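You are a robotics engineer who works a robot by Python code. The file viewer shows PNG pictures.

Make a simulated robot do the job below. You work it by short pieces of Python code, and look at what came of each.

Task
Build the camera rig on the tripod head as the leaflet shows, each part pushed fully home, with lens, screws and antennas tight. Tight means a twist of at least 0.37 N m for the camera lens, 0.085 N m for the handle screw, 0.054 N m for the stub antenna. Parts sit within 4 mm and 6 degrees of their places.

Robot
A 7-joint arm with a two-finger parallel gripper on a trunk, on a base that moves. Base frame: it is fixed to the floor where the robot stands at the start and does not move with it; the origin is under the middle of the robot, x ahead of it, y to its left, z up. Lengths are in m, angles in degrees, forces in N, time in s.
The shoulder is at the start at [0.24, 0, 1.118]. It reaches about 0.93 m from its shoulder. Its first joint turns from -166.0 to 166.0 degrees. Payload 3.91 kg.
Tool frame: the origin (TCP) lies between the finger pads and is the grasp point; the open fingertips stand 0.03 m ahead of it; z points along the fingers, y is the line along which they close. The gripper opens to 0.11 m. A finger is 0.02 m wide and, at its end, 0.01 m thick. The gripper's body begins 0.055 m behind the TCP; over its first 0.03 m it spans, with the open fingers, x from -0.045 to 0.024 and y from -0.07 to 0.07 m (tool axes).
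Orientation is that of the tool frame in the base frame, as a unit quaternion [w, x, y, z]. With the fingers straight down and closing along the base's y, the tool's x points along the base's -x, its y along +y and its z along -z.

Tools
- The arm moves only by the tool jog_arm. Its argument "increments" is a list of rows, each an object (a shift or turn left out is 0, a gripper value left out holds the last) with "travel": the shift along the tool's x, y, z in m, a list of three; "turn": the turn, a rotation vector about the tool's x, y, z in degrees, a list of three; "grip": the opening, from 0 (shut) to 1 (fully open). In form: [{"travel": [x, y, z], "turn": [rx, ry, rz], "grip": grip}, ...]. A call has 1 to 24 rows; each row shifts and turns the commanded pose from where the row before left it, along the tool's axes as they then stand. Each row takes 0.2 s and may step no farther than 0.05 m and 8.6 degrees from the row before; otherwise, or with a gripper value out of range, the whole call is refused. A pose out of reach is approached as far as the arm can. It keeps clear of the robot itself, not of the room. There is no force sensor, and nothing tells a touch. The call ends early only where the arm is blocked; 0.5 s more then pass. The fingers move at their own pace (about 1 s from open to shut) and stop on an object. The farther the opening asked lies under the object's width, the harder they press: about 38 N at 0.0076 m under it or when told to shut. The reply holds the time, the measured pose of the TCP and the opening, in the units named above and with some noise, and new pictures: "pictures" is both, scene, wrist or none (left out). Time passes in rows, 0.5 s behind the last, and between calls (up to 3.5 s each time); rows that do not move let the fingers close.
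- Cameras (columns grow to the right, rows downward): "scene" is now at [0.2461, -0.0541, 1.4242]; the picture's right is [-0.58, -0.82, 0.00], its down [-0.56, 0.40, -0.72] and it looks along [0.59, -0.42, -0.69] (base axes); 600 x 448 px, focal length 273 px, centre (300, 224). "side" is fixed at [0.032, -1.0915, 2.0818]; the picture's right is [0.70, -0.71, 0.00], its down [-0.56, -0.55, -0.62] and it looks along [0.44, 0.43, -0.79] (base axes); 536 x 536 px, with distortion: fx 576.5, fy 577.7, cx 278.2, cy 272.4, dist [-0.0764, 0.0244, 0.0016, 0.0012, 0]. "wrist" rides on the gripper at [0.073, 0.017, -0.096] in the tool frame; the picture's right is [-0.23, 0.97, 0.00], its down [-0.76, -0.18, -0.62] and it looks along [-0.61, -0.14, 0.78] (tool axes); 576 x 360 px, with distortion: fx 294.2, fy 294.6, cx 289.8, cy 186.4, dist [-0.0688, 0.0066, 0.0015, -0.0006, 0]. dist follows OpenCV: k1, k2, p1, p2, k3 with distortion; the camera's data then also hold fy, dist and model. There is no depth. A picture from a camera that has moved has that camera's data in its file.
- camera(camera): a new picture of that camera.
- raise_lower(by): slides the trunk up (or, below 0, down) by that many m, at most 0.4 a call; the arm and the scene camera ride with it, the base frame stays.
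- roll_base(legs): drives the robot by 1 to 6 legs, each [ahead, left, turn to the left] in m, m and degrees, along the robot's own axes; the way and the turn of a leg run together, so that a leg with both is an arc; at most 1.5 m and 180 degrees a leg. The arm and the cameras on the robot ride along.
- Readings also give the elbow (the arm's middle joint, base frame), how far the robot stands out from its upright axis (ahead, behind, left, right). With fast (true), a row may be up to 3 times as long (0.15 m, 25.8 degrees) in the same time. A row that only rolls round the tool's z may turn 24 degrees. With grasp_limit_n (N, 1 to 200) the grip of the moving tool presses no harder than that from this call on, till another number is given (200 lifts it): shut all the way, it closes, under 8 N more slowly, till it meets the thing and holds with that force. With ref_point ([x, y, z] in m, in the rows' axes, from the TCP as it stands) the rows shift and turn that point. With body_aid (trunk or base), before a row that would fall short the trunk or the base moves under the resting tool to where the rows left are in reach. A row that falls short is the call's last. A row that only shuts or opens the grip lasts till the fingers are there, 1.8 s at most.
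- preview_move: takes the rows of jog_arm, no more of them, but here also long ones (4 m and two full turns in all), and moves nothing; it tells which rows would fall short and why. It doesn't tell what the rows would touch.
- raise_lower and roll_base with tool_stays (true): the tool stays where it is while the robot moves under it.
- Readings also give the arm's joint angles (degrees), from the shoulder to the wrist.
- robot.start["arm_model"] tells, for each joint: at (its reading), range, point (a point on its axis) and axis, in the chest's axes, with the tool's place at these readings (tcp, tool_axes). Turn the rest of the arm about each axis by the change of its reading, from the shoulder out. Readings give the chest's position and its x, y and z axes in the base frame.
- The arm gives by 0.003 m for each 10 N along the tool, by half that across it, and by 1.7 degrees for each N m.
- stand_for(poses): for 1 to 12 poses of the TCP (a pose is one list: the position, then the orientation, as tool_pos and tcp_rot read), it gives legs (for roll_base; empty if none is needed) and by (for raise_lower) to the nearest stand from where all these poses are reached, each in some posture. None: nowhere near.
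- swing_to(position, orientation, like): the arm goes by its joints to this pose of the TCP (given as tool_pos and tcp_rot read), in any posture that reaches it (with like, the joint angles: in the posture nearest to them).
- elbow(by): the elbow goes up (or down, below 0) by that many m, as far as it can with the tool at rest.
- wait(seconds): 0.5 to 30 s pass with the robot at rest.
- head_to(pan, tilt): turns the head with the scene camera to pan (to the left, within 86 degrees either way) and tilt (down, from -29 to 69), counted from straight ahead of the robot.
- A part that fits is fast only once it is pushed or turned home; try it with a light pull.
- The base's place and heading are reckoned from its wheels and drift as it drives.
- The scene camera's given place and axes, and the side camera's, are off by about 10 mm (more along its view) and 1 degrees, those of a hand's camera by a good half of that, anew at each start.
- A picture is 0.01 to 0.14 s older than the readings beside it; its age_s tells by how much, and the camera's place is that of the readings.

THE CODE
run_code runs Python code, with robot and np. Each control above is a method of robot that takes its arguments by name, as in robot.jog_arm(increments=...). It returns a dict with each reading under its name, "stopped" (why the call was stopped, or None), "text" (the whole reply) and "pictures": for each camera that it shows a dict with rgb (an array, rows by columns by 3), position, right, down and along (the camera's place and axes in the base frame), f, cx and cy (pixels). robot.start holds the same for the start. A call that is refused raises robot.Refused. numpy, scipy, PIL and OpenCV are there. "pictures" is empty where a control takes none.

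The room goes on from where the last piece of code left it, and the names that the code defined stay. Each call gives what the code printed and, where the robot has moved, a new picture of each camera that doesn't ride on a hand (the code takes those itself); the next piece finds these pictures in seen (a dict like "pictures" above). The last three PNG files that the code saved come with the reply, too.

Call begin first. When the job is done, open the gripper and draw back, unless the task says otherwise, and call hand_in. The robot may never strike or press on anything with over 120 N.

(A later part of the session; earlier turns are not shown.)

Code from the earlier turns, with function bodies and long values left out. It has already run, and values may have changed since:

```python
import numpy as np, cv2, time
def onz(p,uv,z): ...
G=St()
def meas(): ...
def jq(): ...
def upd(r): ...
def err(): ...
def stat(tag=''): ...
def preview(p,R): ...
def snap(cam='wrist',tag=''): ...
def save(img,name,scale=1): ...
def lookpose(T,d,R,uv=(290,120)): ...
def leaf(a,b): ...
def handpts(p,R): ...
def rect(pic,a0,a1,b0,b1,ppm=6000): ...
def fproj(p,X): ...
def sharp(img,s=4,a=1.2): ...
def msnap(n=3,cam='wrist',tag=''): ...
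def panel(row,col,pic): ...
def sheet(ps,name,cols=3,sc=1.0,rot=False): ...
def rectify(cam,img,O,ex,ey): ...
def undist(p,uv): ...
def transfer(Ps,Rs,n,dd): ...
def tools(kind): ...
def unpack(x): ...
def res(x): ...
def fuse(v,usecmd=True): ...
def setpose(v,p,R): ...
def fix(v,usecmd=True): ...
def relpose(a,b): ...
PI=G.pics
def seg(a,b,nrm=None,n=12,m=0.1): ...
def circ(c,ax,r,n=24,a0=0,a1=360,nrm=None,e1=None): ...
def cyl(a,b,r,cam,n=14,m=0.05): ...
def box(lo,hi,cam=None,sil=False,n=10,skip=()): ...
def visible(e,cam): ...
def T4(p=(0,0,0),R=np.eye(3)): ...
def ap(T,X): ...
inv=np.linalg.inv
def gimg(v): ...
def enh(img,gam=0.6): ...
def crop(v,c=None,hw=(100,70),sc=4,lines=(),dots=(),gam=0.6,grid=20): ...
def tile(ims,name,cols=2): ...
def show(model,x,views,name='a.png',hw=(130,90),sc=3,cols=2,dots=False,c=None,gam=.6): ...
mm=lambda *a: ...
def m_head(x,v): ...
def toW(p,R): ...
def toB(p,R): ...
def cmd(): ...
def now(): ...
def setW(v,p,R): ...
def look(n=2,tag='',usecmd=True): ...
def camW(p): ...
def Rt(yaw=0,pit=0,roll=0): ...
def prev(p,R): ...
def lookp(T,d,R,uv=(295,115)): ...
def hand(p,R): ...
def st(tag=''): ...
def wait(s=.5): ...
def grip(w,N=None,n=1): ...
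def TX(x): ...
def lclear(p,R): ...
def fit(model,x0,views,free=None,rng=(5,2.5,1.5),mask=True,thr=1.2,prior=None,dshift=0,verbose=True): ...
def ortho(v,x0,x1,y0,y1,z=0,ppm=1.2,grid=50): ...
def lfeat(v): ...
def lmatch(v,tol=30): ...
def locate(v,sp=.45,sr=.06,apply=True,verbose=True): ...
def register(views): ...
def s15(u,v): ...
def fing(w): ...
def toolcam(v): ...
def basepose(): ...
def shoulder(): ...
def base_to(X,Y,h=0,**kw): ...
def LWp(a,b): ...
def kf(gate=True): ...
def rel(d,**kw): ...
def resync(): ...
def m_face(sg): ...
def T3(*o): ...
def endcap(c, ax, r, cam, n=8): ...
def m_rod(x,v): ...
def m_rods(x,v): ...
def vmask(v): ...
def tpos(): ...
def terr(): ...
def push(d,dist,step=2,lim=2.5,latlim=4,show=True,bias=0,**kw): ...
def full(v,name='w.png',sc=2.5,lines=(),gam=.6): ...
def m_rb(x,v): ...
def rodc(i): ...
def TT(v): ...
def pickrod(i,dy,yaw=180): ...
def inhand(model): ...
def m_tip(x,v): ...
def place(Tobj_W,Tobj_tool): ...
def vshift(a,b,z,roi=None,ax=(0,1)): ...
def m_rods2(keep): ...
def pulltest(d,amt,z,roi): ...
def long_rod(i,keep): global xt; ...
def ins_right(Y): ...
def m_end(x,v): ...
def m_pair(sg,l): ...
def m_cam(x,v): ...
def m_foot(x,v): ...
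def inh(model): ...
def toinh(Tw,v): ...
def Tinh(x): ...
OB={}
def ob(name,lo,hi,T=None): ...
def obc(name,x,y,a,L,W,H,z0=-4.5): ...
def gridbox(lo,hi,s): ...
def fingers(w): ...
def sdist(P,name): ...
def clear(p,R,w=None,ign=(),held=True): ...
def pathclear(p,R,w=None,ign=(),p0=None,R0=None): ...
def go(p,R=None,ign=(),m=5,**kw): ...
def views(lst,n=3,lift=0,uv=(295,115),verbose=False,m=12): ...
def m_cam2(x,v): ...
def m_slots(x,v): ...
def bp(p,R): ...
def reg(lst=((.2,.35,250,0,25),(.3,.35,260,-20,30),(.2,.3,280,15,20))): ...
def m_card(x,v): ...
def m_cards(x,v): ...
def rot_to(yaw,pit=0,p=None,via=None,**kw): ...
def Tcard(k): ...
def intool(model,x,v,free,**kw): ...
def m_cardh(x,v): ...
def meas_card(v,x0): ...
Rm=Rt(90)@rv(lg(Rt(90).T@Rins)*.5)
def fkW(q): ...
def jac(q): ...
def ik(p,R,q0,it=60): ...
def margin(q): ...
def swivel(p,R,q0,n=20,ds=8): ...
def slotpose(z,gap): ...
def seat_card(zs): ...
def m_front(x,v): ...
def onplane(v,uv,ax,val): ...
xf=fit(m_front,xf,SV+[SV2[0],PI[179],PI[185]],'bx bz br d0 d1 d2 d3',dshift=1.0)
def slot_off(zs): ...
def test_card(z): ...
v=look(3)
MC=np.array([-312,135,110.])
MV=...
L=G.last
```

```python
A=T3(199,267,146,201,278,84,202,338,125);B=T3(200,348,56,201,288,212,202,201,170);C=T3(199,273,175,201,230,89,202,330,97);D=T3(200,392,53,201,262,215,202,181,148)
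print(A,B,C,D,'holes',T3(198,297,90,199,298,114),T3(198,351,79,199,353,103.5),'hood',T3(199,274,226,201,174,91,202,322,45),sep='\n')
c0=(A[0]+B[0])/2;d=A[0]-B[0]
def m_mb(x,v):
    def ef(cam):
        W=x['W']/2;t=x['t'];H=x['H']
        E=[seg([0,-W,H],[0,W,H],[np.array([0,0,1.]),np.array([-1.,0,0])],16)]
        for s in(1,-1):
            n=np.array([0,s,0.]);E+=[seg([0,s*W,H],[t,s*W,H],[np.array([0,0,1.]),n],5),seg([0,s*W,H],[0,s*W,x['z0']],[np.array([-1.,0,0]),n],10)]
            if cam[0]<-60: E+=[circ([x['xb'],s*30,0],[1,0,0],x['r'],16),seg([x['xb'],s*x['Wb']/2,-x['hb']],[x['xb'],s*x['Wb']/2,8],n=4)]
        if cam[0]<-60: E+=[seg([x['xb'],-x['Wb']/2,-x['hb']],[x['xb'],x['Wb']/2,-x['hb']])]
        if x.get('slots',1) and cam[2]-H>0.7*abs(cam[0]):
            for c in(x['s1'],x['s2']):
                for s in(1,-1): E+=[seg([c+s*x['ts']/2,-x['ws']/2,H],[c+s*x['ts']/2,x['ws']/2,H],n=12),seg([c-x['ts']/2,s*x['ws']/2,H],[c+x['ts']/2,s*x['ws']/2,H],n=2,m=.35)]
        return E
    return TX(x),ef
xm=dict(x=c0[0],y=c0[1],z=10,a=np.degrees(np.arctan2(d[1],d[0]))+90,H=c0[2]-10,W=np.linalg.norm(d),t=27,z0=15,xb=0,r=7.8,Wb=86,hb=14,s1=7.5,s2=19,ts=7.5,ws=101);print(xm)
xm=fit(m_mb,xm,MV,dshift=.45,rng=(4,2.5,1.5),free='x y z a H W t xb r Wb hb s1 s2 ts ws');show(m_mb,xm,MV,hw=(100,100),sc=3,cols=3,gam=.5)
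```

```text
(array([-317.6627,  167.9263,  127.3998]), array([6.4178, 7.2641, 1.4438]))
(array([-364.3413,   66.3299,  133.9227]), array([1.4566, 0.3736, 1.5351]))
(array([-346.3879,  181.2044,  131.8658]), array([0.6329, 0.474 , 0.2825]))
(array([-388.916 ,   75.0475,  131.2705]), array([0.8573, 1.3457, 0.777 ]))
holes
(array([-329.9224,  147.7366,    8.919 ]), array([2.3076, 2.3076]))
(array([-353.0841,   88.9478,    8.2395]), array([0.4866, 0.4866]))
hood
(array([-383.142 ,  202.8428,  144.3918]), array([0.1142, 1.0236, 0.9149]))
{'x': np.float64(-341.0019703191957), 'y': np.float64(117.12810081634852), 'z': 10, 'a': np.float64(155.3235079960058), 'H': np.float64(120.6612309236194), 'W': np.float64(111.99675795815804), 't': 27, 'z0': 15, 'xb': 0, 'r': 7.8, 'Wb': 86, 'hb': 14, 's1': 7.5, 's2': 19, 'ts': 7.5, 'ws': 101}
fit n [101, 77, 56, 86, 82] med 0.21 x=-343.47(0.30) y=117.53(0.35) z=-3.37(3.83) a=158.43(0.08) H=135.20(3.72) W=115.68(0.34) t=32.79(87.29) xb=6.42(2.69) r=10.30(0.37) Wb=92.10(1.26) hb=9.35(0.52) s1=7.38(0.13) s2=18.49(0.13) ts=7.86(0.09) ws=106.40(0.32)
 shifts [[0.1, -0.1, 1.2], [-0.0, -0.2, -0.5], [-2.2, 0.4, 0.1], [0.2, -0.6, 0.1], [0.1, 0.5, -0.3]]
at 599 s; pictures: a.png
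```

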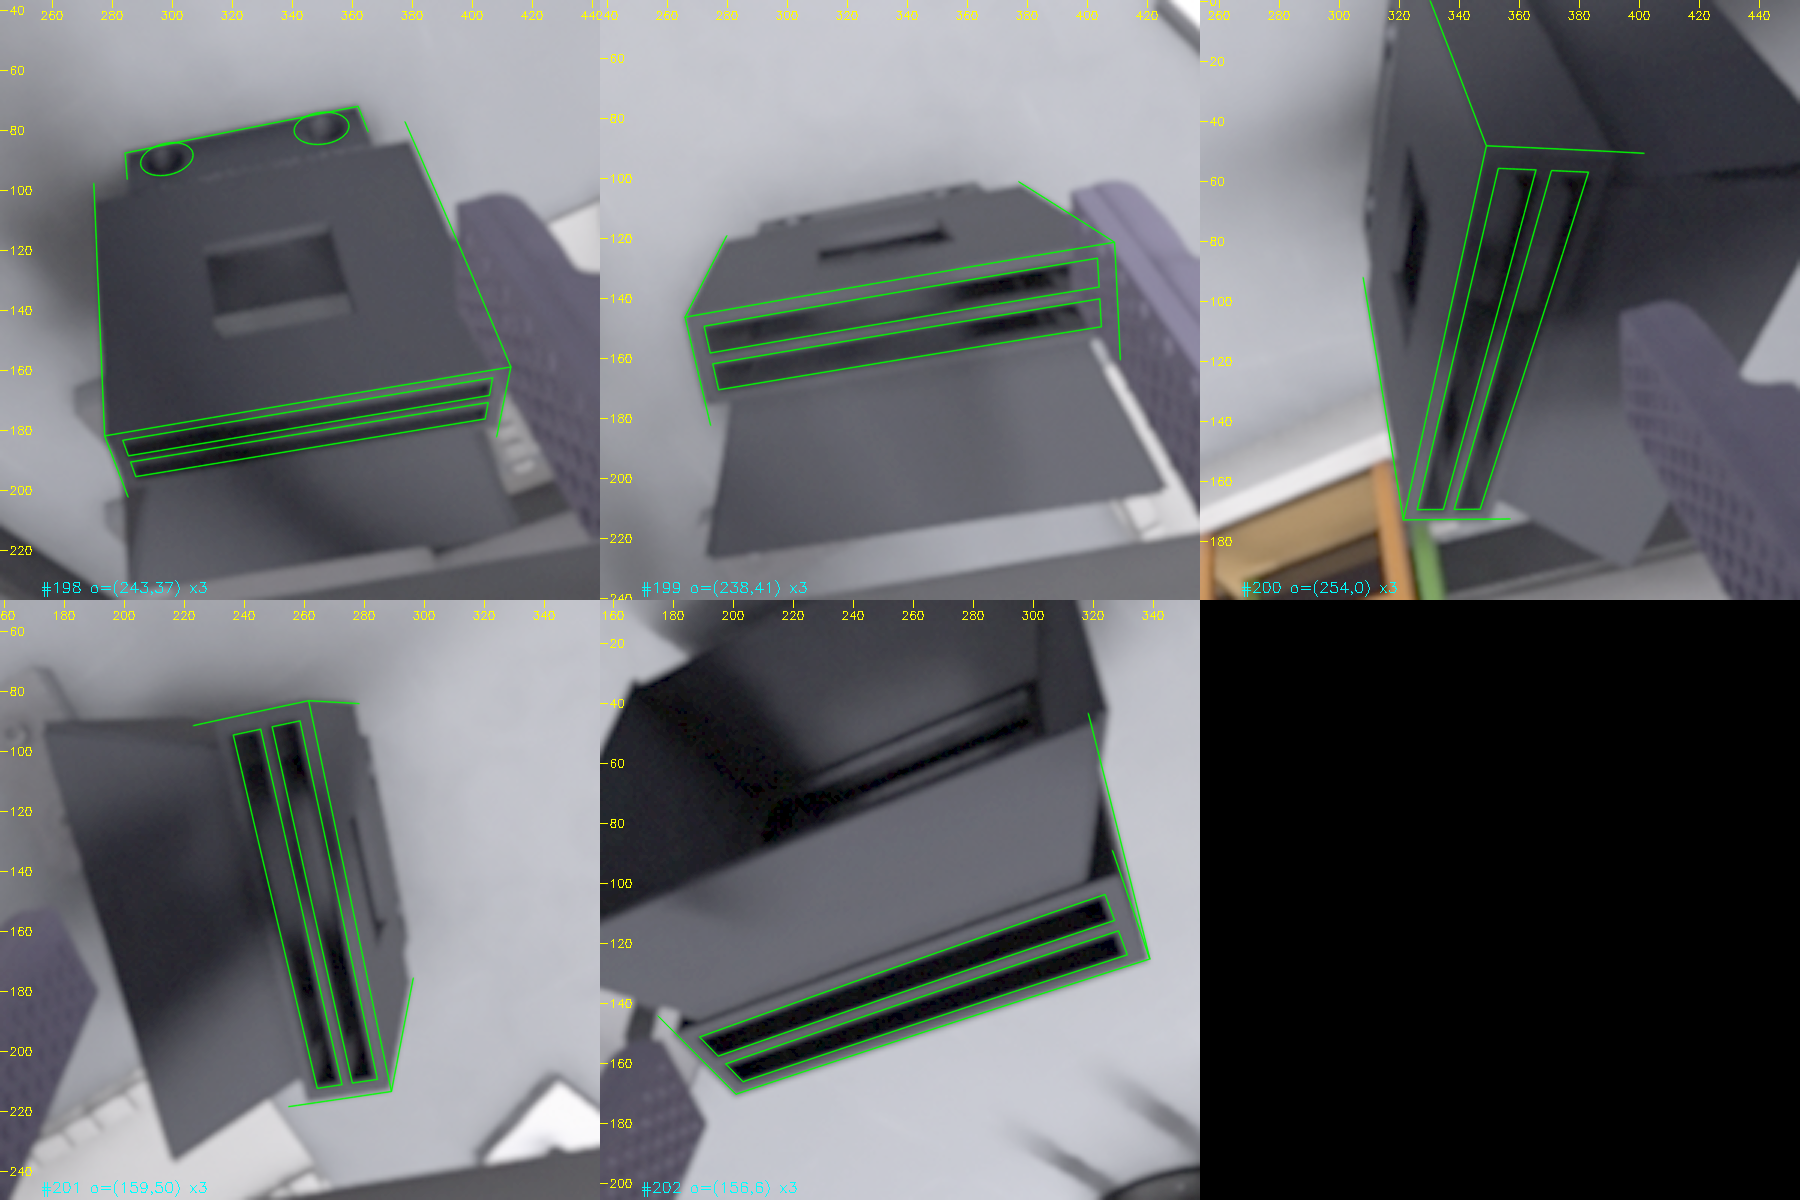

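```python
xm.update(z=9.5,H=xm['z']+xm['H']-9.5,t=26,xb=0,r=7.8,Wb=86,hb=14)
ob('matte',[-3,-70,-14],[68,70,137],TX(xm))
go([-380,150,260],Rt(180,-20))
FC=np.array([-272,285,90.])
FV_=views([(170,-35,240,FC+[0,0,20]),(90,-15,220,FC+[0,0,20]),(10,25,250,FC),(50,10,230,FC)],verbose=True,m=20)
tile([crop(v,(295,115),(130,115),3,gam=.7) for v in FV_],'a.png',2)
```

```text
d=240 t 603.6 p [-283.   238.3  220.3] err [-1.  -0.3 -0.6] [-0.1  0.1 -0.1] w 110.2 q [-22.9  98.6  85.9  86.8 110.6  74.5 -57.2]
d=220 t 607.3 p [-282.9  286.6  211. ] err [-0.9 -1.6  0.2] [-0.2  0.2 -0.1] w 110.2 q [ 6.3 97.7 81.2 15.2 82.5 94.4 67.1]
d=250 t 612.7 p [-256.2  207.1  190.8] err [ 0.9  0.6 -2.2] [-0.1  0.1 -0. ] w 110.2 q [-13.6 107.8  98.7  80.6  95.5  78.8 102.1]
no room 50 10 [(np.float64(6.2), 'fing', 'leaflet'), (np.float64(55.6), 'palm', 'leaflet'), (np.float64(84.4), 'palm', 'wall')]
at 613 s; pictures: scene, side, a.png
```

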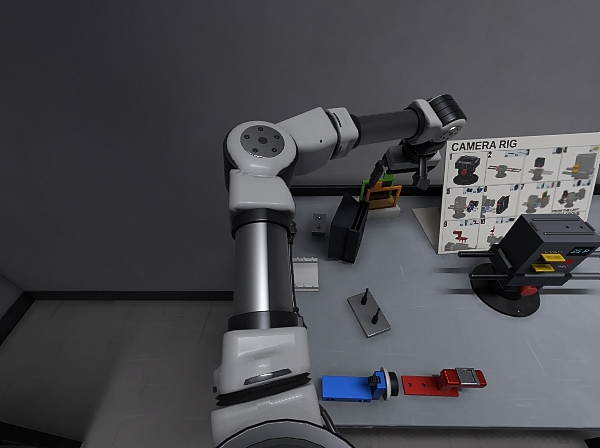

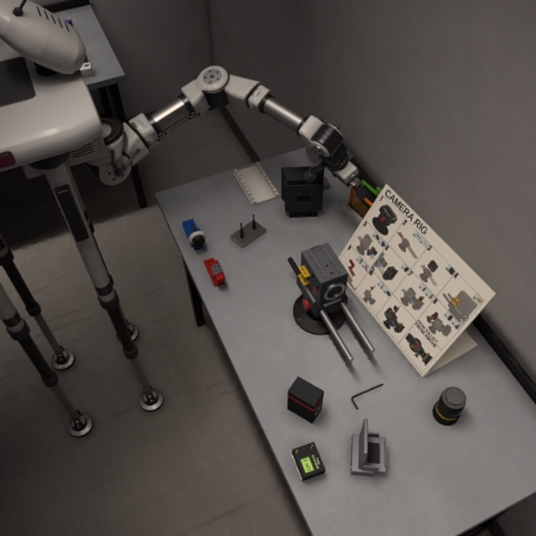

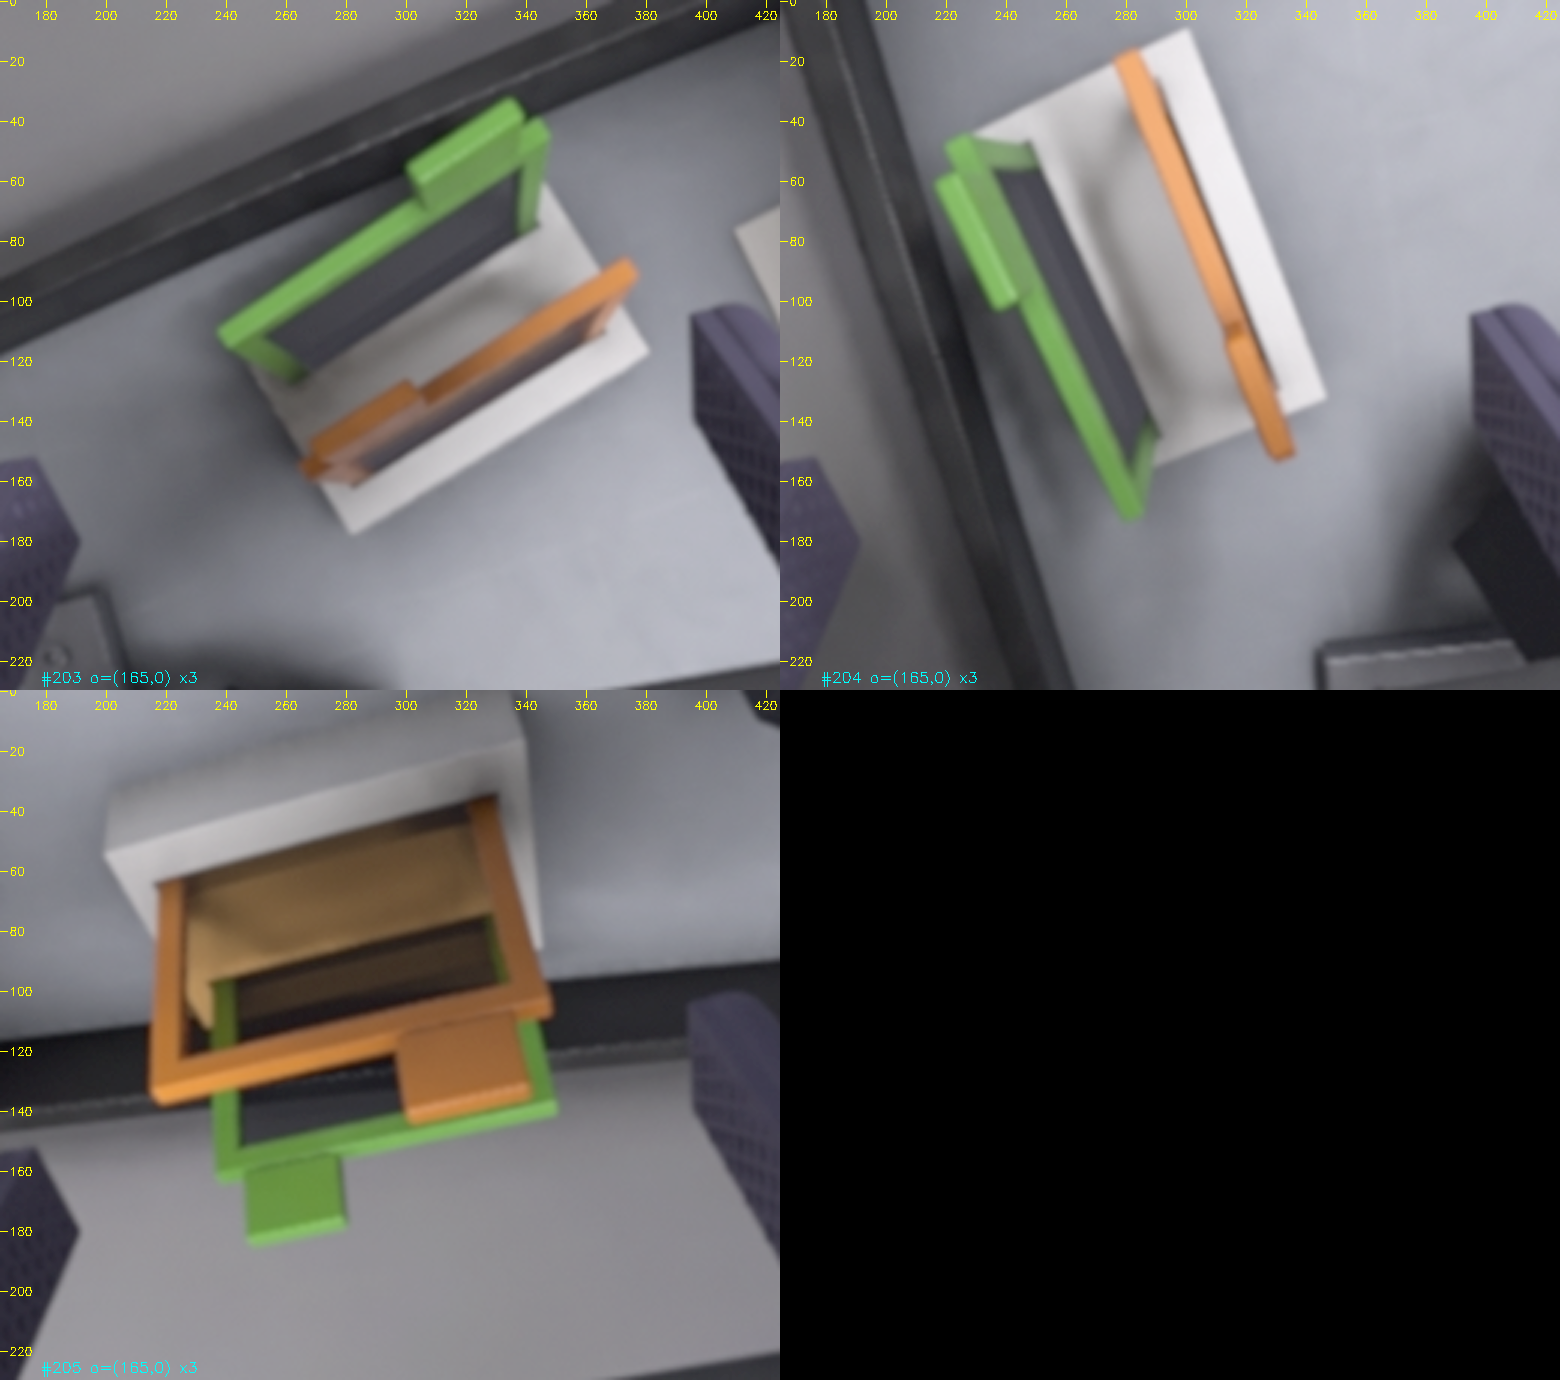

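```python
obc('filters',-275,292,8,125,75,135)
go([-400,200,260],Rt(60,0))
SCW=np.array([-455,208,15.])
SW=views([(180,-15,170,SCW),(250,15,170,SCW),(200,15,175,SCW)],verbose=True,m=12)
go([-450,100,260],Rt(180,0));go([-380,-40,240],Rt(150,0))
AC=np.array([-350,-78,35.])
AV=views([(110,20,200,AC),(180,20,200,AC)],verbose=True,m=15)
tile([crop(v,(295,115),(70,60),4.2,gam=.7) for v in SW]+[crop(v,(295,115),(98,84),3,gam=.7) for v in AV],'a.png',3)
```

```text
no room 180 -15 [(np.float64(-1.2), 'fing', 'matte'), (np.float64(48.2), 'palm', 'matte'), (np.float64(62.9), 'fing', 'filters')]
250 15 [-467.0891  204.6364   68.797 ] would fall short: row 4, 5, 6 (row 4: joint 7 at its end (1 is at the shoulder); short by 0.021 m and 18.0 degrees; another posture of the arm reaches
d=183 t 623.4 p [-466.6  223.5   79.3] err [0.5 0.3 0.5] [-0.3  0.2 -0.1] w 110.2 q [-22.2  96.8 108.6  50.8  62.2  91.  -44.9]
Traceback (most recent call last):
  File "code76", line 6, in <module>
    go([-450,100,260],Rt(180,0));go([-380,-40,240],Rt(150,0))
    ~~^^^^^^^^^^^^^^^^^^^^^^^^^^
  File "code51", line 54, in go
    if c[0]<m: raise Stop('too near %s going to %s'%(c,p.round(1)))
               ^^^^^^^^^^^^^^^^^^^^^^^^^^^^^^^^^^^^^^^^^^^^^^^^^^^^
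Stop: too near (np.float64(-6.0), 'fing', 'matte', 0.47) going to [-450.  100.  260.]
at 623 s; pictures: scene, side
```

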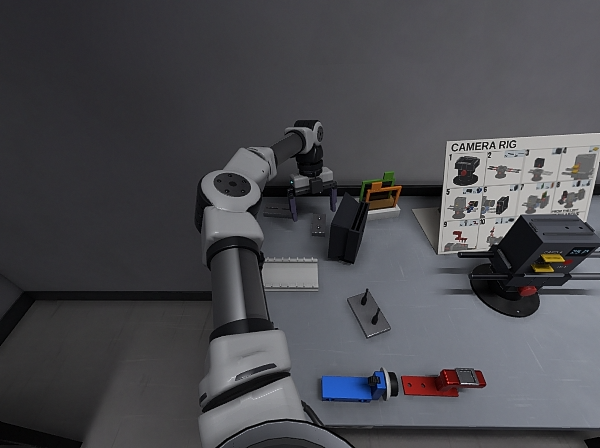

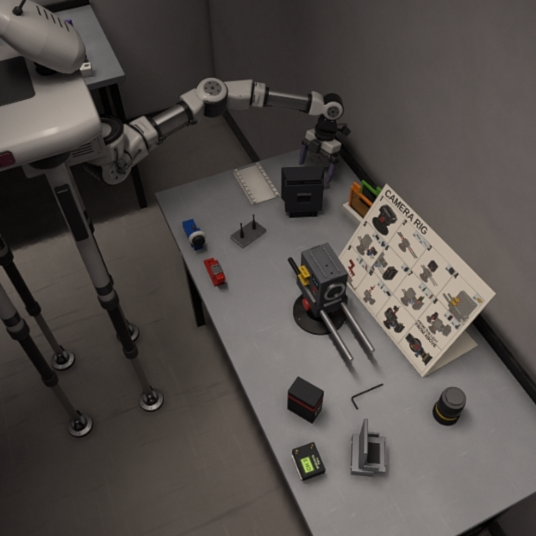

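```python
go([-475,215,210]);go([-450,100,260],Rt(180,0));go([-380,-40,240],Rt(150,0))
AC=np.array([-350,-78,35.])
AV=views([(110,20,200,AC),(180,20,200,AC)],verbose=True,m=15)
tile([crop(v,(295,115),(70,60),4.2,gam=.7) for v in SW]+[crop(v,(295,115),(98,84),3,gam=.7) for v in AV],'a.png',3)
```

```text
d=208 t 630.5 p [-313.5  -59.6  114.4] err [-0.8  0.2 -0.3] [ 0.   0.2 -0. ] w 110.2 q [-21.5 102.3  96.4 114.   74.2  98.2 -20.4]
d=224 t 633.8 p [-353.4  -26.7  127.2] err [-0.4 -1.1  0.9] [-0.2  0.1  0.1] w 110.2 q [-35.3 104.   96.6 108.9  59.5  86.4 -69. ]
at 634 s; pictures: scene, side, a.png
```

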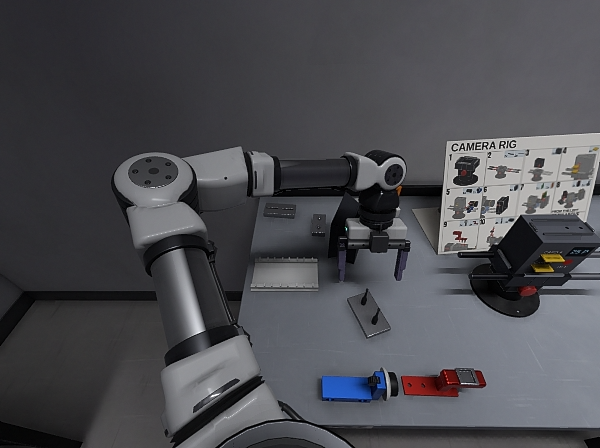

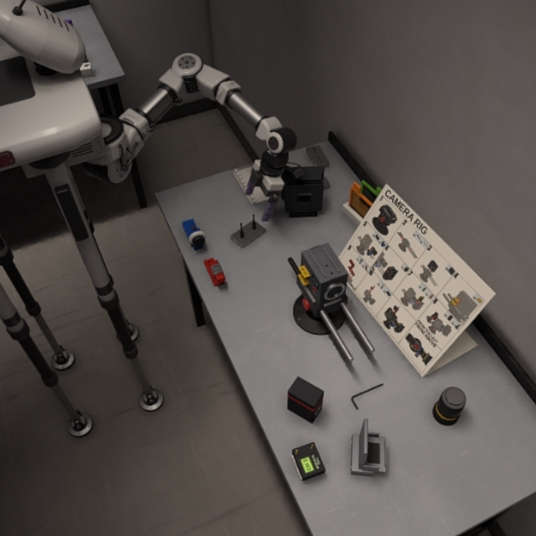

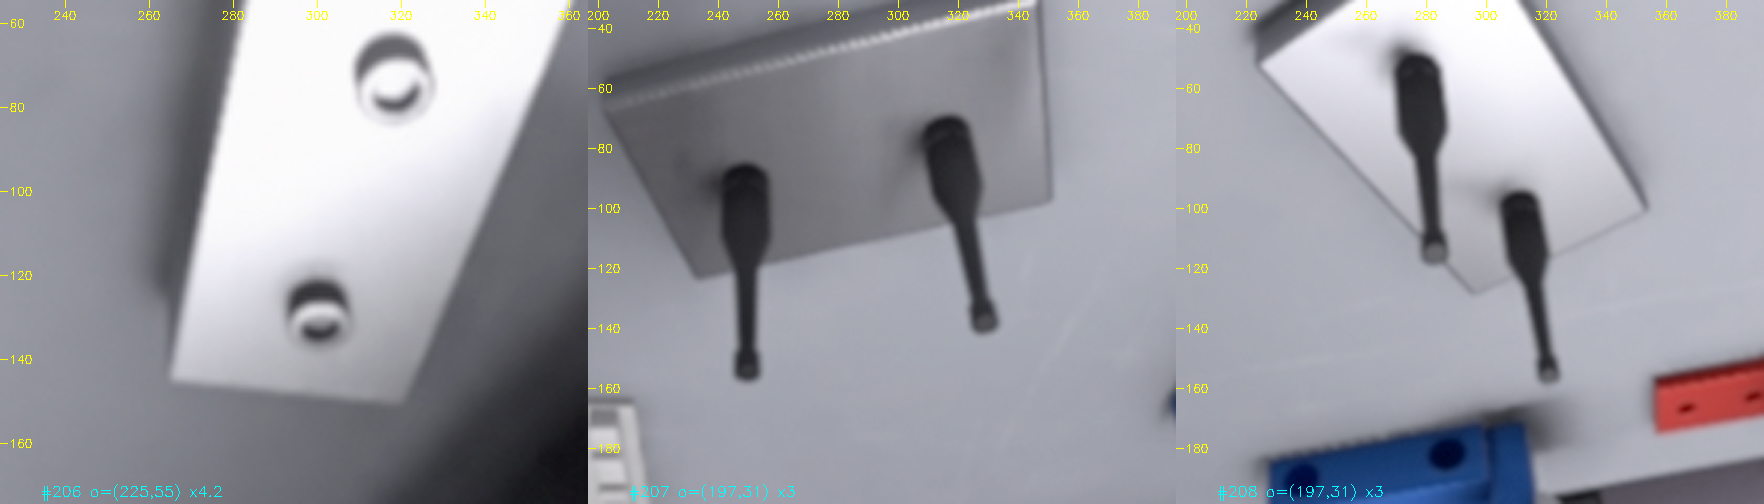

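```python
rel([0,0,120]);go([-400,-60,330],Rt(90,0))
r=upd(robot.raise_lower(by=0.07));resync();print(G.p)
base_to(380,-665,0);st()
```

```text
[-400.1098  -58.9334  400.9271]
base [ 393.6 -661.1   -0.3] shoulder [ 396. -423.  366.]
 t 648.3 p [505.8 -79.4 400.9] err [ 0.1 -0.1 -0.4] [-0.1 -0.  -0. ] w 110.2 q [-47.  107.8  61.1 117.4  59.6 105.4  10.9]
at 648 s; pictures: scene, side
```

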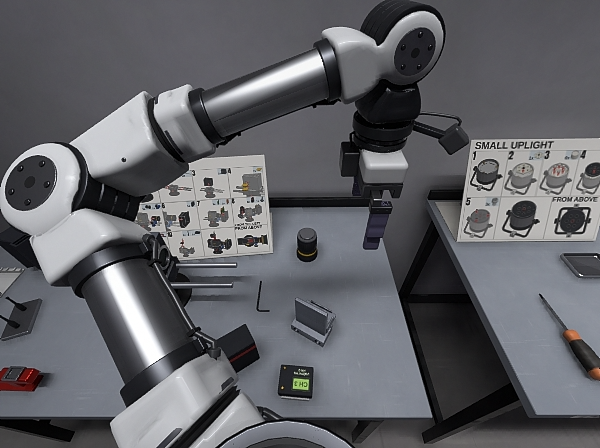

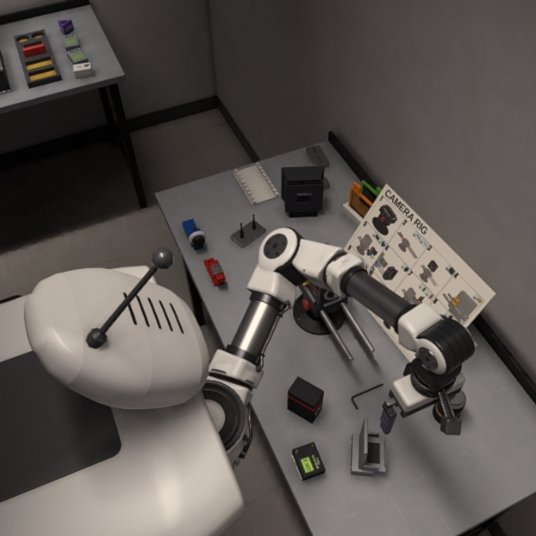

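```python
ob('table2',[780,-420,-40],[2000,400,40]);ob('leaf2',[850,-50,0],[1400,380,280])
go([300,30,350],Rt(30,15))
reg(((.75,.45,260,15,25),(.65,.4,260,35,30),(.7,.4,290,50,20)));st()
LC=np.array([395,152,55.])
LNV=views([(20,25,220,LC),(70,25,220,LC),(90,-15,200,LC+[0,0,25]),(170,0,220,LC)],verbose=True,m=20)
tile([crop(v,(295,115),(90,90),2.6,gam=.6) for v in LNV],'a.png',4)
```

```text
drift [-21.87  -9.18] 0.671 [509, 461, 354]
[[-0.52  0.32  0.3  -0.   -0.02 -0.01]
 [-0.01 -0.76 -0.14  0.01 -0.01  0.03]
 [ 0.57  0.13  0.37  0.14  0.09 -0.01]]
 t 656.4 p [204.4 150.9 294.9] err [-0.  -1.   0.2] [-0.2 -0.1  0. ] w 110.2 q [-57.9  97.6  80.4  89.4 102.2  97.   99.3]
d=220 t 659.2 p [417.4 100.1 137.3] err [-0.2  0.5 -1.1] [ 0.1 -0.3  0.1] w 110.2 q [-48.4  87.5  94.9 113.7 119.4  84.7  92.3]
d=220 t 662.0 p [451.3 135.5 139.5] err [1.1 0.1 0.7] [-0.  -0.  -0.1] w 110.2 q [-29.1  89.5  96.1  90.4 109.4 100.4  49.5]
d=200 t 664.5 p [382.4 158.2 162.9] err [0.4 1.1 1.4] [ 0.1 -0.1 -0.2] w 110.2 q [-45.5  79.3  79.1  82.7  89.9  90.3  53.9]
d=220 t 668.3 p [395.3 168.4 155.4] err [ 0.5 -0.4  0.3] [-0.   0.2 -0. ] w 110.2 q [-38.1  83.2  83.5  79.9  98.   95.4 -31. ]
at 668 s; pictures: scene, side, a.png
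```

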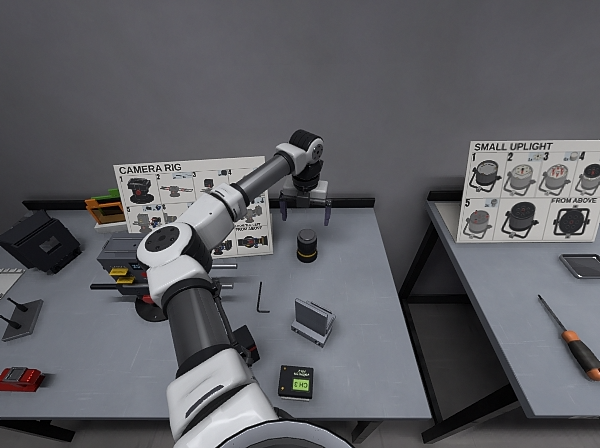

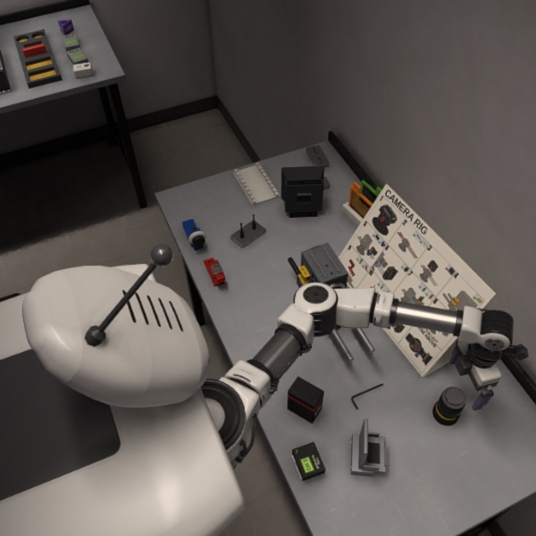

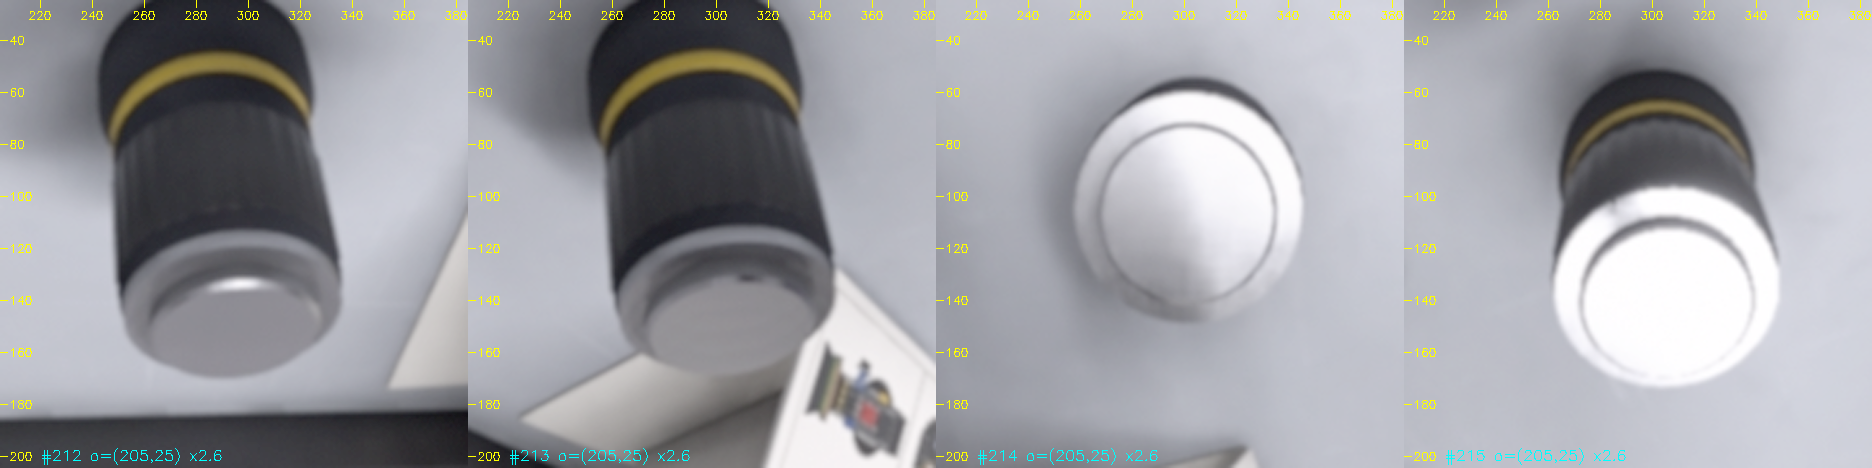

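```python
print(np.round(basepose(),1))
print(T3(212,294,141,213,303,137,214,301.5,104,215,305.5,134))
def m_lens(x,v):
    def ef(cam):
        z=np.array([0,0,1.]);w=np.array([cam[0],cam[1],0]);h=np.linalg.norm(w)
        E=[circ([0,0,x['zs']],z,x['rs'],16,-80,80,e1=w)]
        if h>90: E+=cyl([0,0,x['zs']-50],[0,0,x['zs']-3],x['rb'],cam,12)+[circ([0,0,0],z,x['rf'],12,-70,70,e1=w),circ([0,0,x['zs']],z,x['ri'],10,-60,60,e1=w)]
        else: E+=[circ([0,0,x['zs']],z,x['rs'],16,80,280,e1=w)]
        if h>150: E+=[circ([0,0,x['zt']],z,x['ri']-1,10,140,220,e1=w)]
        return E
    return TX(x),ef
xn=dict(x=391,y=150,z=-4.5,a=0,zs=84,rs=28,rb=28.5,rf=32,ri=21.3,zt=91)
c=T3(212,294,141,213,303,137,214,301.5,104,215,305.5,134)[0];xn.update(x=c[0],y=c[1],zs=c[2]+4.5,zt=c[2]+4.5+7)
xn=fit(m_lens,xn,LNV,'x y zs rs rb rf ri zt',dshift=.4,rng=(5,3,2,1.5));show(m_lens,xn,LNV,hw=(75,90),sc=3,cols=4)
```

```text
[ 379.5 -665.6    0.3]
(array([400.2039, 147.1433,  80.6026]), array([1.122 , 0.6809, 1.1741, 0.4497]))
fit n [70, 70, 32, 61] med 0.17 x=399.40(0.31) y=147.47(0.28) zs=85.91(0.35) rs=28.25(0.18) rb=29.43(0.09) rf=32.90(0.23) ri=21.90(0.30) zt=95.87(0.39)
 shifts [[0.1, -1.1, 0.6], [1.0, 0.2, 0.1], [-0.7, -0.0, -1.4], [-0.1, 0.2, -5.2]]
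at 668 s; pictures: a.png
```

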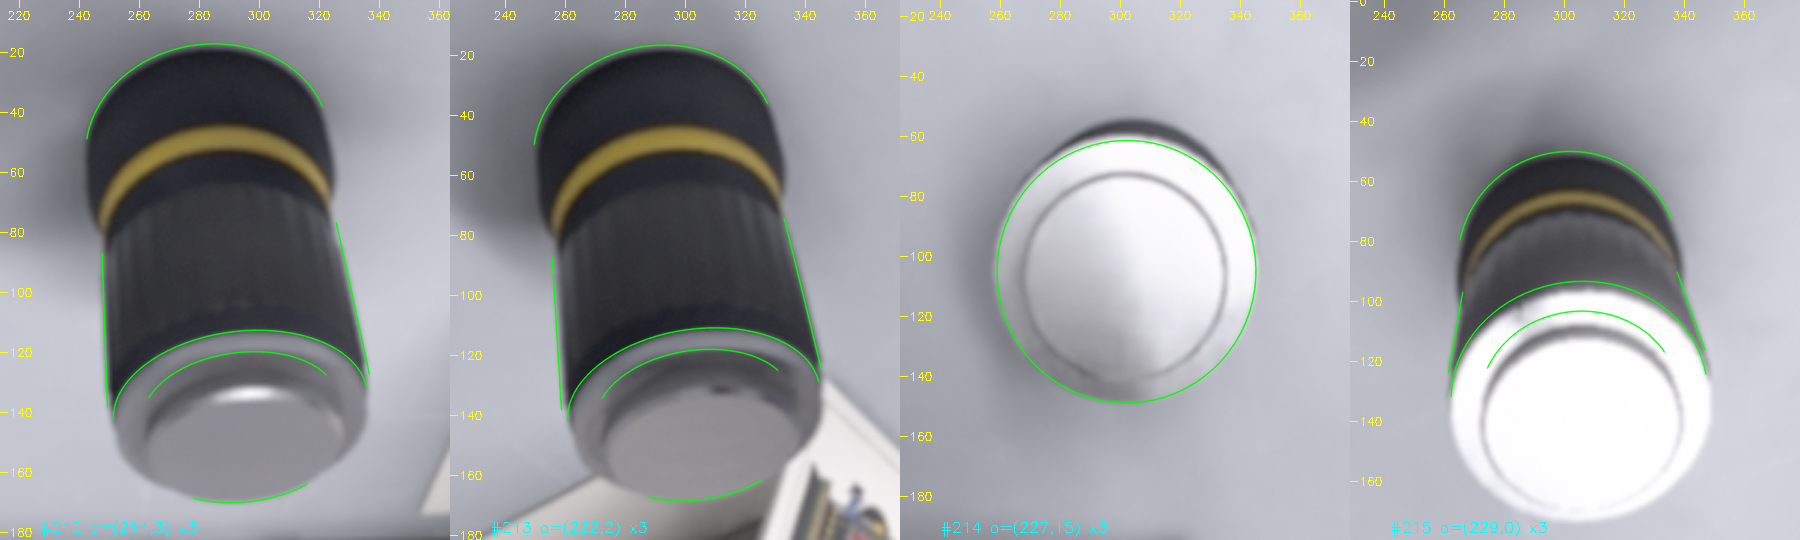

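```python
xn.update(zs=90,zt=98,rs=27.5,rb=28.5,ri=21.3,x=399.5,y=147)
xn=fit(m_lens,xn,LNV,'x y zs rs rb rf ri zt',rng=(4,2,1.5));show(m_lens,xn,LNV,hw=(75,90),sc=3,cols=4)
obc('lens',xn['x'],xn['y'],0,66,66,99)
for yaw in(35,50,65):
    R=Rt(yaw,78,180);p=np.array([xn['x'],xn['y'],48])-R[:,2]*20
    print(yaw,p,clear(p,R,90),clear(p-R[:,2]*60,R,90),prev(p,R)[:200])
    q=ik(p,R,[-20,90,100,90,120,80,-130]);print(q.round(0) if q is not None else None)
```

```text
fit n [66, 64, 27, 60] med 0.32 x=399.57(0.05) y=147.20(0.07) zs=91.06(0.16) rs=28.20(0.09) rb=29.29(0.06) rf=32.13(0.09) ri=21.64(0.15) zt=96.33(0.17)
35 [410.7887 131.1795  52.1582] [(np.float64(-0.6), 'fing', 'lens'), (np.float64(13.9), 'palm', 'bplate'), (np.float64(22.4), 'palm', 'lens')] [(np.float64(-4.8), 'palm', 'bplate'), (np.float64(30.7), 'fing', 'lens'), (np.float64(32.4), 'fing', 'bplate')] every row is in reach
[ -19.   92.  137.  103.  158.  102. -143.]
50 [414.554  134.6297  52.1582] [(np.float64(-1.0), 'fing', 'lens'), (np.float64(22.3), 'palm', 'lens'), (np.float64(24.1), 'palm', 'table')] [(np.float64(31.6), 'fing', 'lens'), (np.float64(36.6), 'palm', 'table'), (np.float64(45.4), 'palm', 'bplate')] every row is in reach
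[ -14.   90.  134.   93.  145.  108. -145.]
65 [417.2979 138.9369  52.1582] [(np.float64(1.2), 'fing', 'lens'), (np.float64(24.1), 'palm', 'table'), (np.float64(24.6), 'palm', 'lens')] [(np.float64(27.6), 'fing', 'lens'), (np.float64(36.6), 'palm', 'table'), (np.float64(53.1), 'fing', 'table')] every row is in reach
[  -9.   87.  131.   80.  134.  113. -145.]
at 668 s; pictures: scene, side, a.png
```

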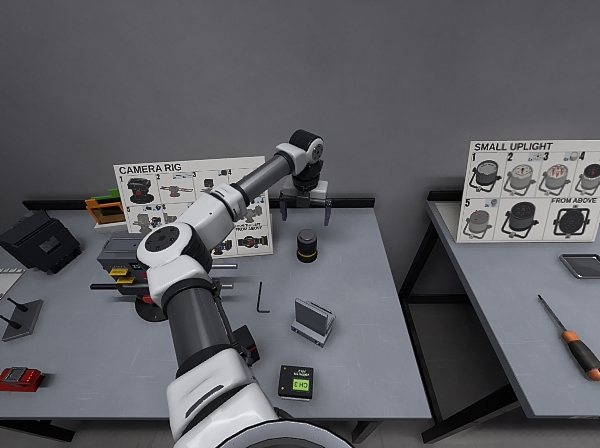

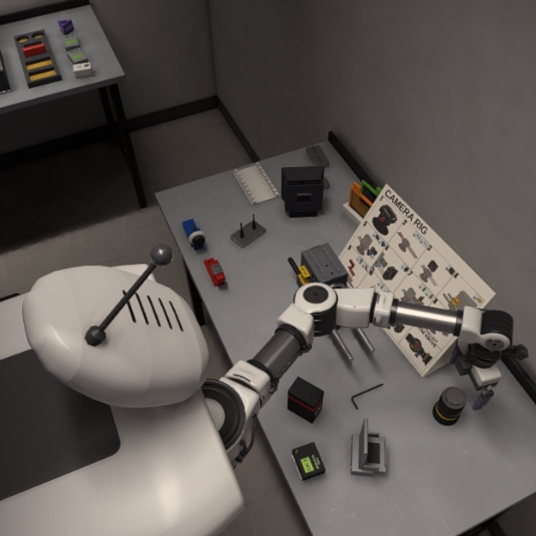

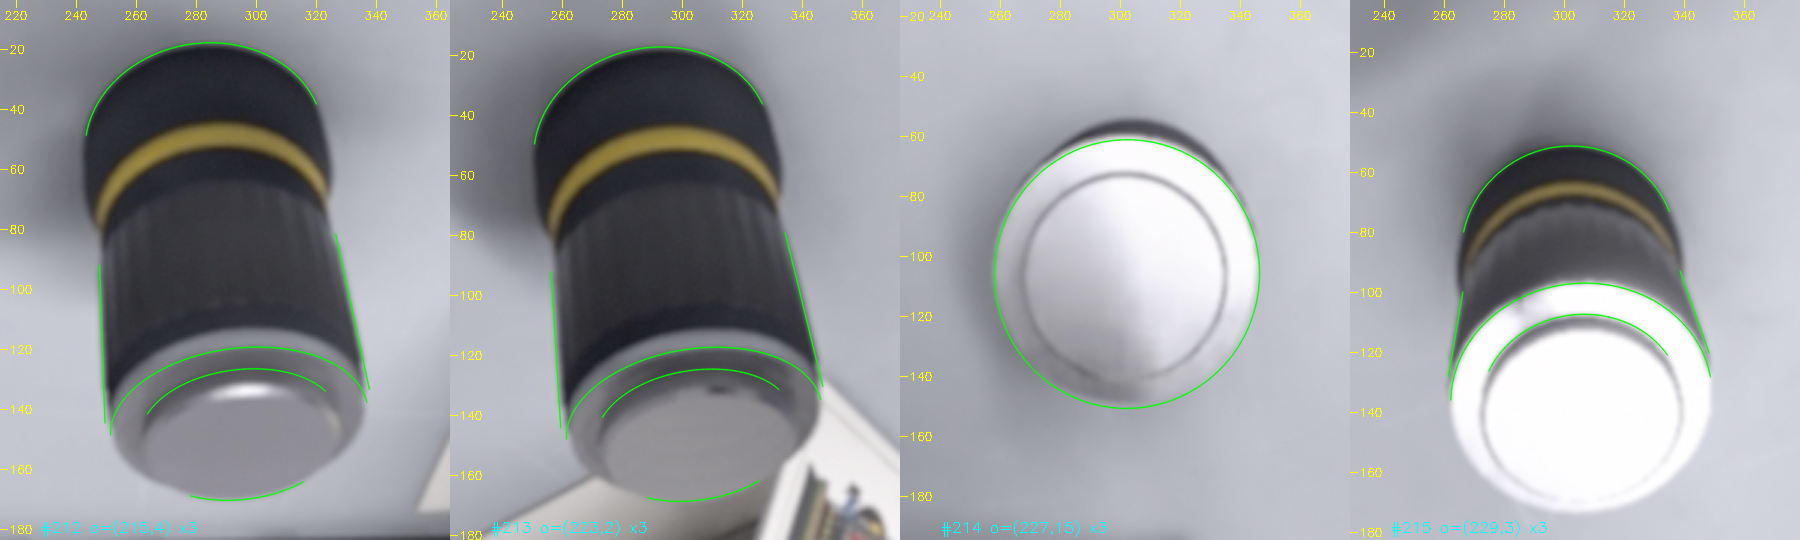

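```python
def armclear(q=None):
    pts=fkW(jq() if q is None else q)[2];out=[]
    for nm,a,b,r in(('upper',pts[1],pts[3],65),('fore',pts[3],pts[5],60)):
        P=a+(b-a)*np.linspace(0,1,20)[:,None]
        out+=[(round(float(sdist(P,n))-r),nm,n) for n in OB]
    return sorted(out)[:3]
Rp=Rt(50,78,180);pp_=np.array([xn['x'],xn['y'],48])-Rp[:,2]*20
obc('lens',xn['x'],xn['y'],50,66,66,99)
print(armclear(ik(pp_,Rp,[-14,90,134,93,145,108,-145])),armclear(ik(pp_-Rp[:,2]*55,Rp,[-14,90,134,93,145,108,-145])))
rel([0,0,50]);go([440,100,230],Rt(50,20,-180+50));st()
print(prev(pp_-Rp[:,2]*55+[0,0,110],Rp))
```

```text
[(9, 'fore', 'bplate'), (39, 'fore', 'table'), (106, 'fore', 'lens')] [(22, 'fore', 'bplate'), (51, 'fore', 'table'), (123, 'fore', 'table2')]
 t 670.3 p [441.3  98.9 230.5] err [ 1.2 -0.9  0.4] [ 0.1 -0.1 -0.3] w 110.2 q [-39.1  97.2  87.6 104.2 100.7  98.8 -63.7]
every row is in reach
at 670 s; pictures: scene, side
```

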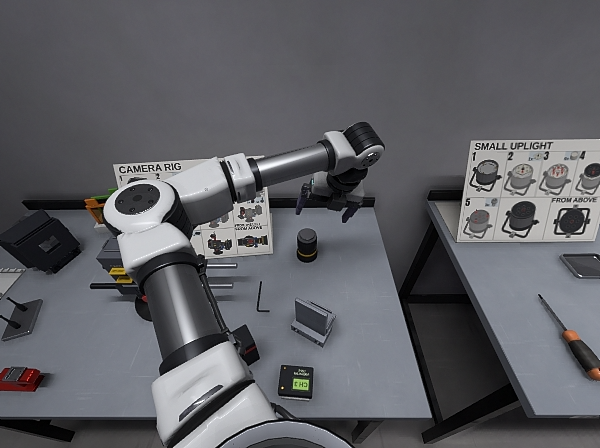

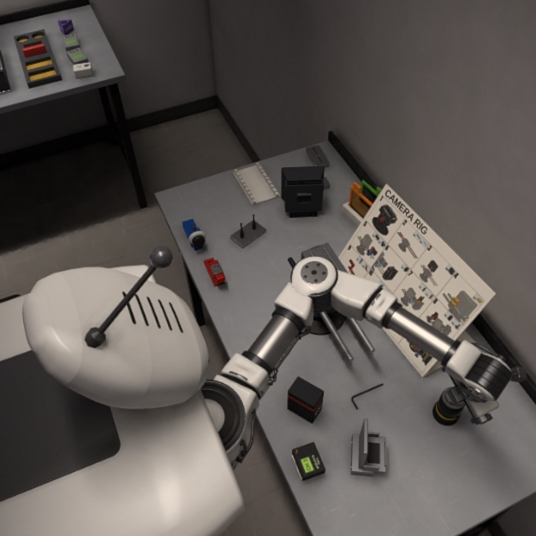

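```python
go(pp_-Rp[:,2]*55+[0,0,110],Rp);st()
for p in(pp_-Rp[:,2]*55,pp_):
    q=ik(p,Rp,jq());print(q.round(0),fkW(q)[2][[3,5]].round(0),armclear(q))
s=camW(robot.camera(camera='scene')['pictures']['scene']);tile([crop(s,(350,290),(130,110),4)],'a.png')
```

```text
t 673.4 p [455.4 100.7 173.3] err [-0.3  0.6 -0.2] [-0.   0.3 -0.2] w 110.2 q [ -12.4  104.9  127.4  106.9  131.5  115.1 -144.5]
[  -8.   92.  135.   97.  137.  112. -150.] [[355. -67. 361.]
 [609. -29. 106.]] [(29, 'fore', 'bplate'), (51, 'fore', 'table'), (123, 'fore', 'table2')]
[ -11.   92.  137.   93.  140.  106. -148.] [[334. -69. 360.]
 [568.   6.  95.]] [(14, 'fore', 'bplate'), (39, 'fore', 'table'), (109, 'fore', 'lens')]
at 673 s; pictures: scene, side, a.png
```

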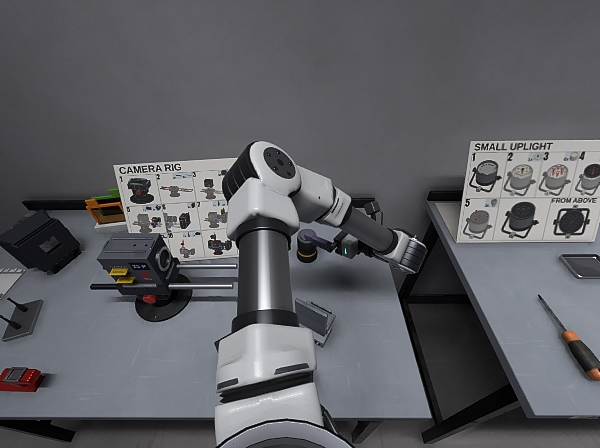

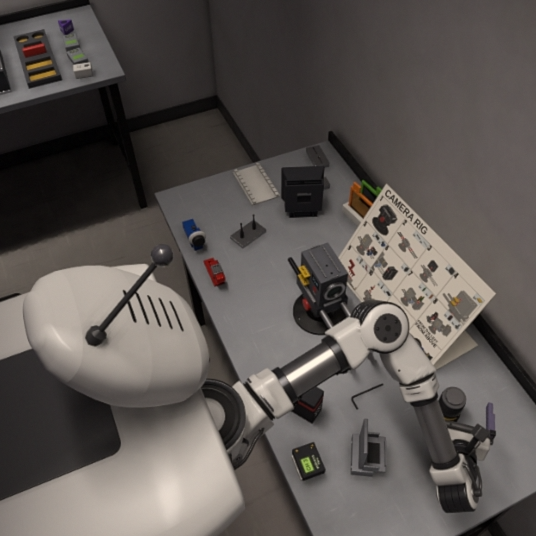

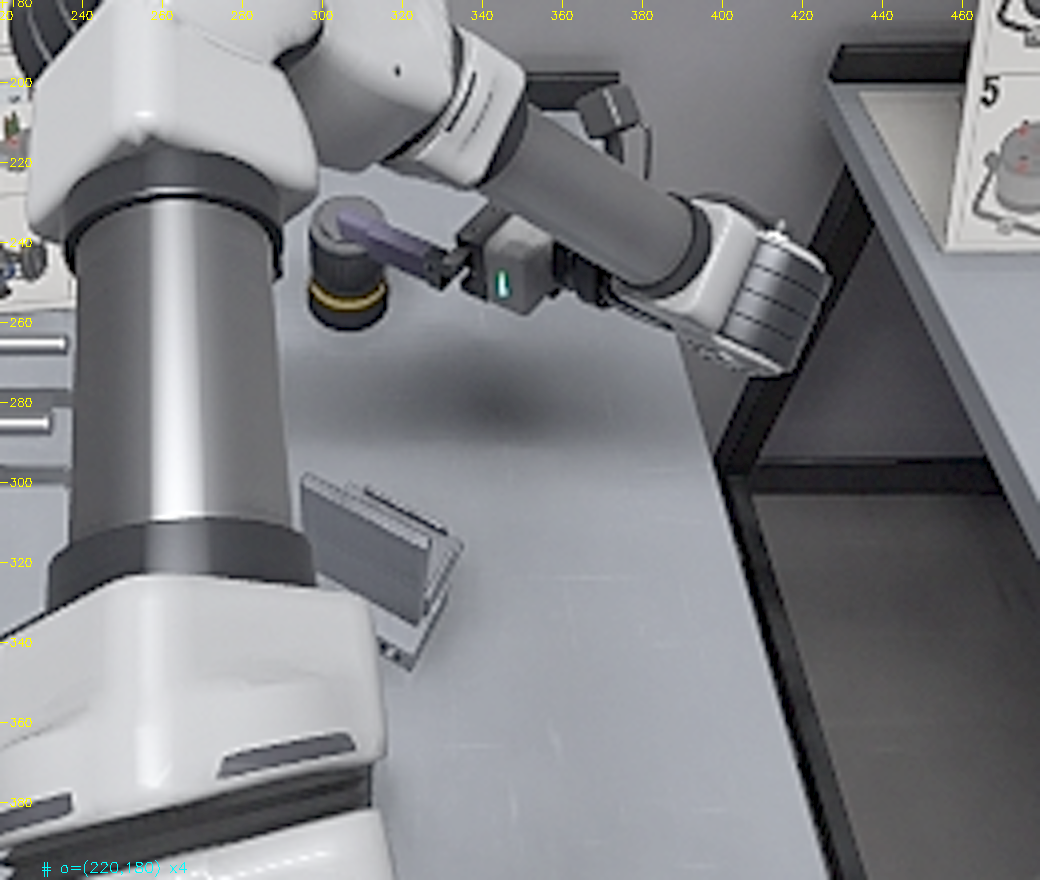

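```python
go(pp_-Rp[:,2]*55+[0,0,30],step=15);go(pp_-Rp[:,2]*55,step=10);st();print(armclear());v1=look(3)
go(pp_,step=10);st();print(armclear());v=look(3)
def m_lens2(x,v):
    def ef(cam):
        z=np.array([0,0,1.]);w=np.array([cam[0],cam[1],0])
        return cyl([0,0,40],[0,0,78],x['rb'],cam,12)+[circ([0,0,x['zs']-4.3],z,x['rs'],16,-70,70,e1=w),circ([0,0,x['zt']],z,x['ri']-1,14,120,240,e1=w)]
    return TX(x),ef
xn2=fit(m_lens2,dict(xn,zs=90.3),[v1,v]+LNV[:2],'x y rb rs zs zt',dshift=.45,rng=(4,2,1.5));show(m_lens2,xn2,[v1,v],hw=(110,120),sc=3.5)
```

```text
t 676.0 p [455.1  97.9  64.5] err [-0.5 -1.8  0.8] [-0.1  0.3 -0.3] w 110.2 q [  -8.1   92.2  134.6   97.1  137.5  112.7 -149.5]
[(27, 'fore', 'bplate'), (50, 'fore', 'table'), (124, 'fore', 'table2')]
 t 677.7 p [414.9 134.8  51.9] err [ 0.3  0.2 -0.2] [-0.3  0.2 -0.1] w 110.2 q [ -11.2   92.4  137.4   93.   140.5  106.1 -147.3]
[(13, 'fore', 'bplate'), (39, 'fore', 'table'), (109, 'fore', 'lens')]
fit n [53, 50, 53, 53] med 0.12 x=399.72(0.50) y=147.03(0.57) rb=29.18(0.13) rs=27.65(0.20) zs=91.23(0.55) zt=96.93(0.47)
 shifts [[-0.1, -0.0, -0.3], [0.1, -0.7, -0.4], [0.0, 0.1, 0.6], [-0.1, 0.4, 0.2]]
at 678 s; pictures: scene, side, a.png
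```

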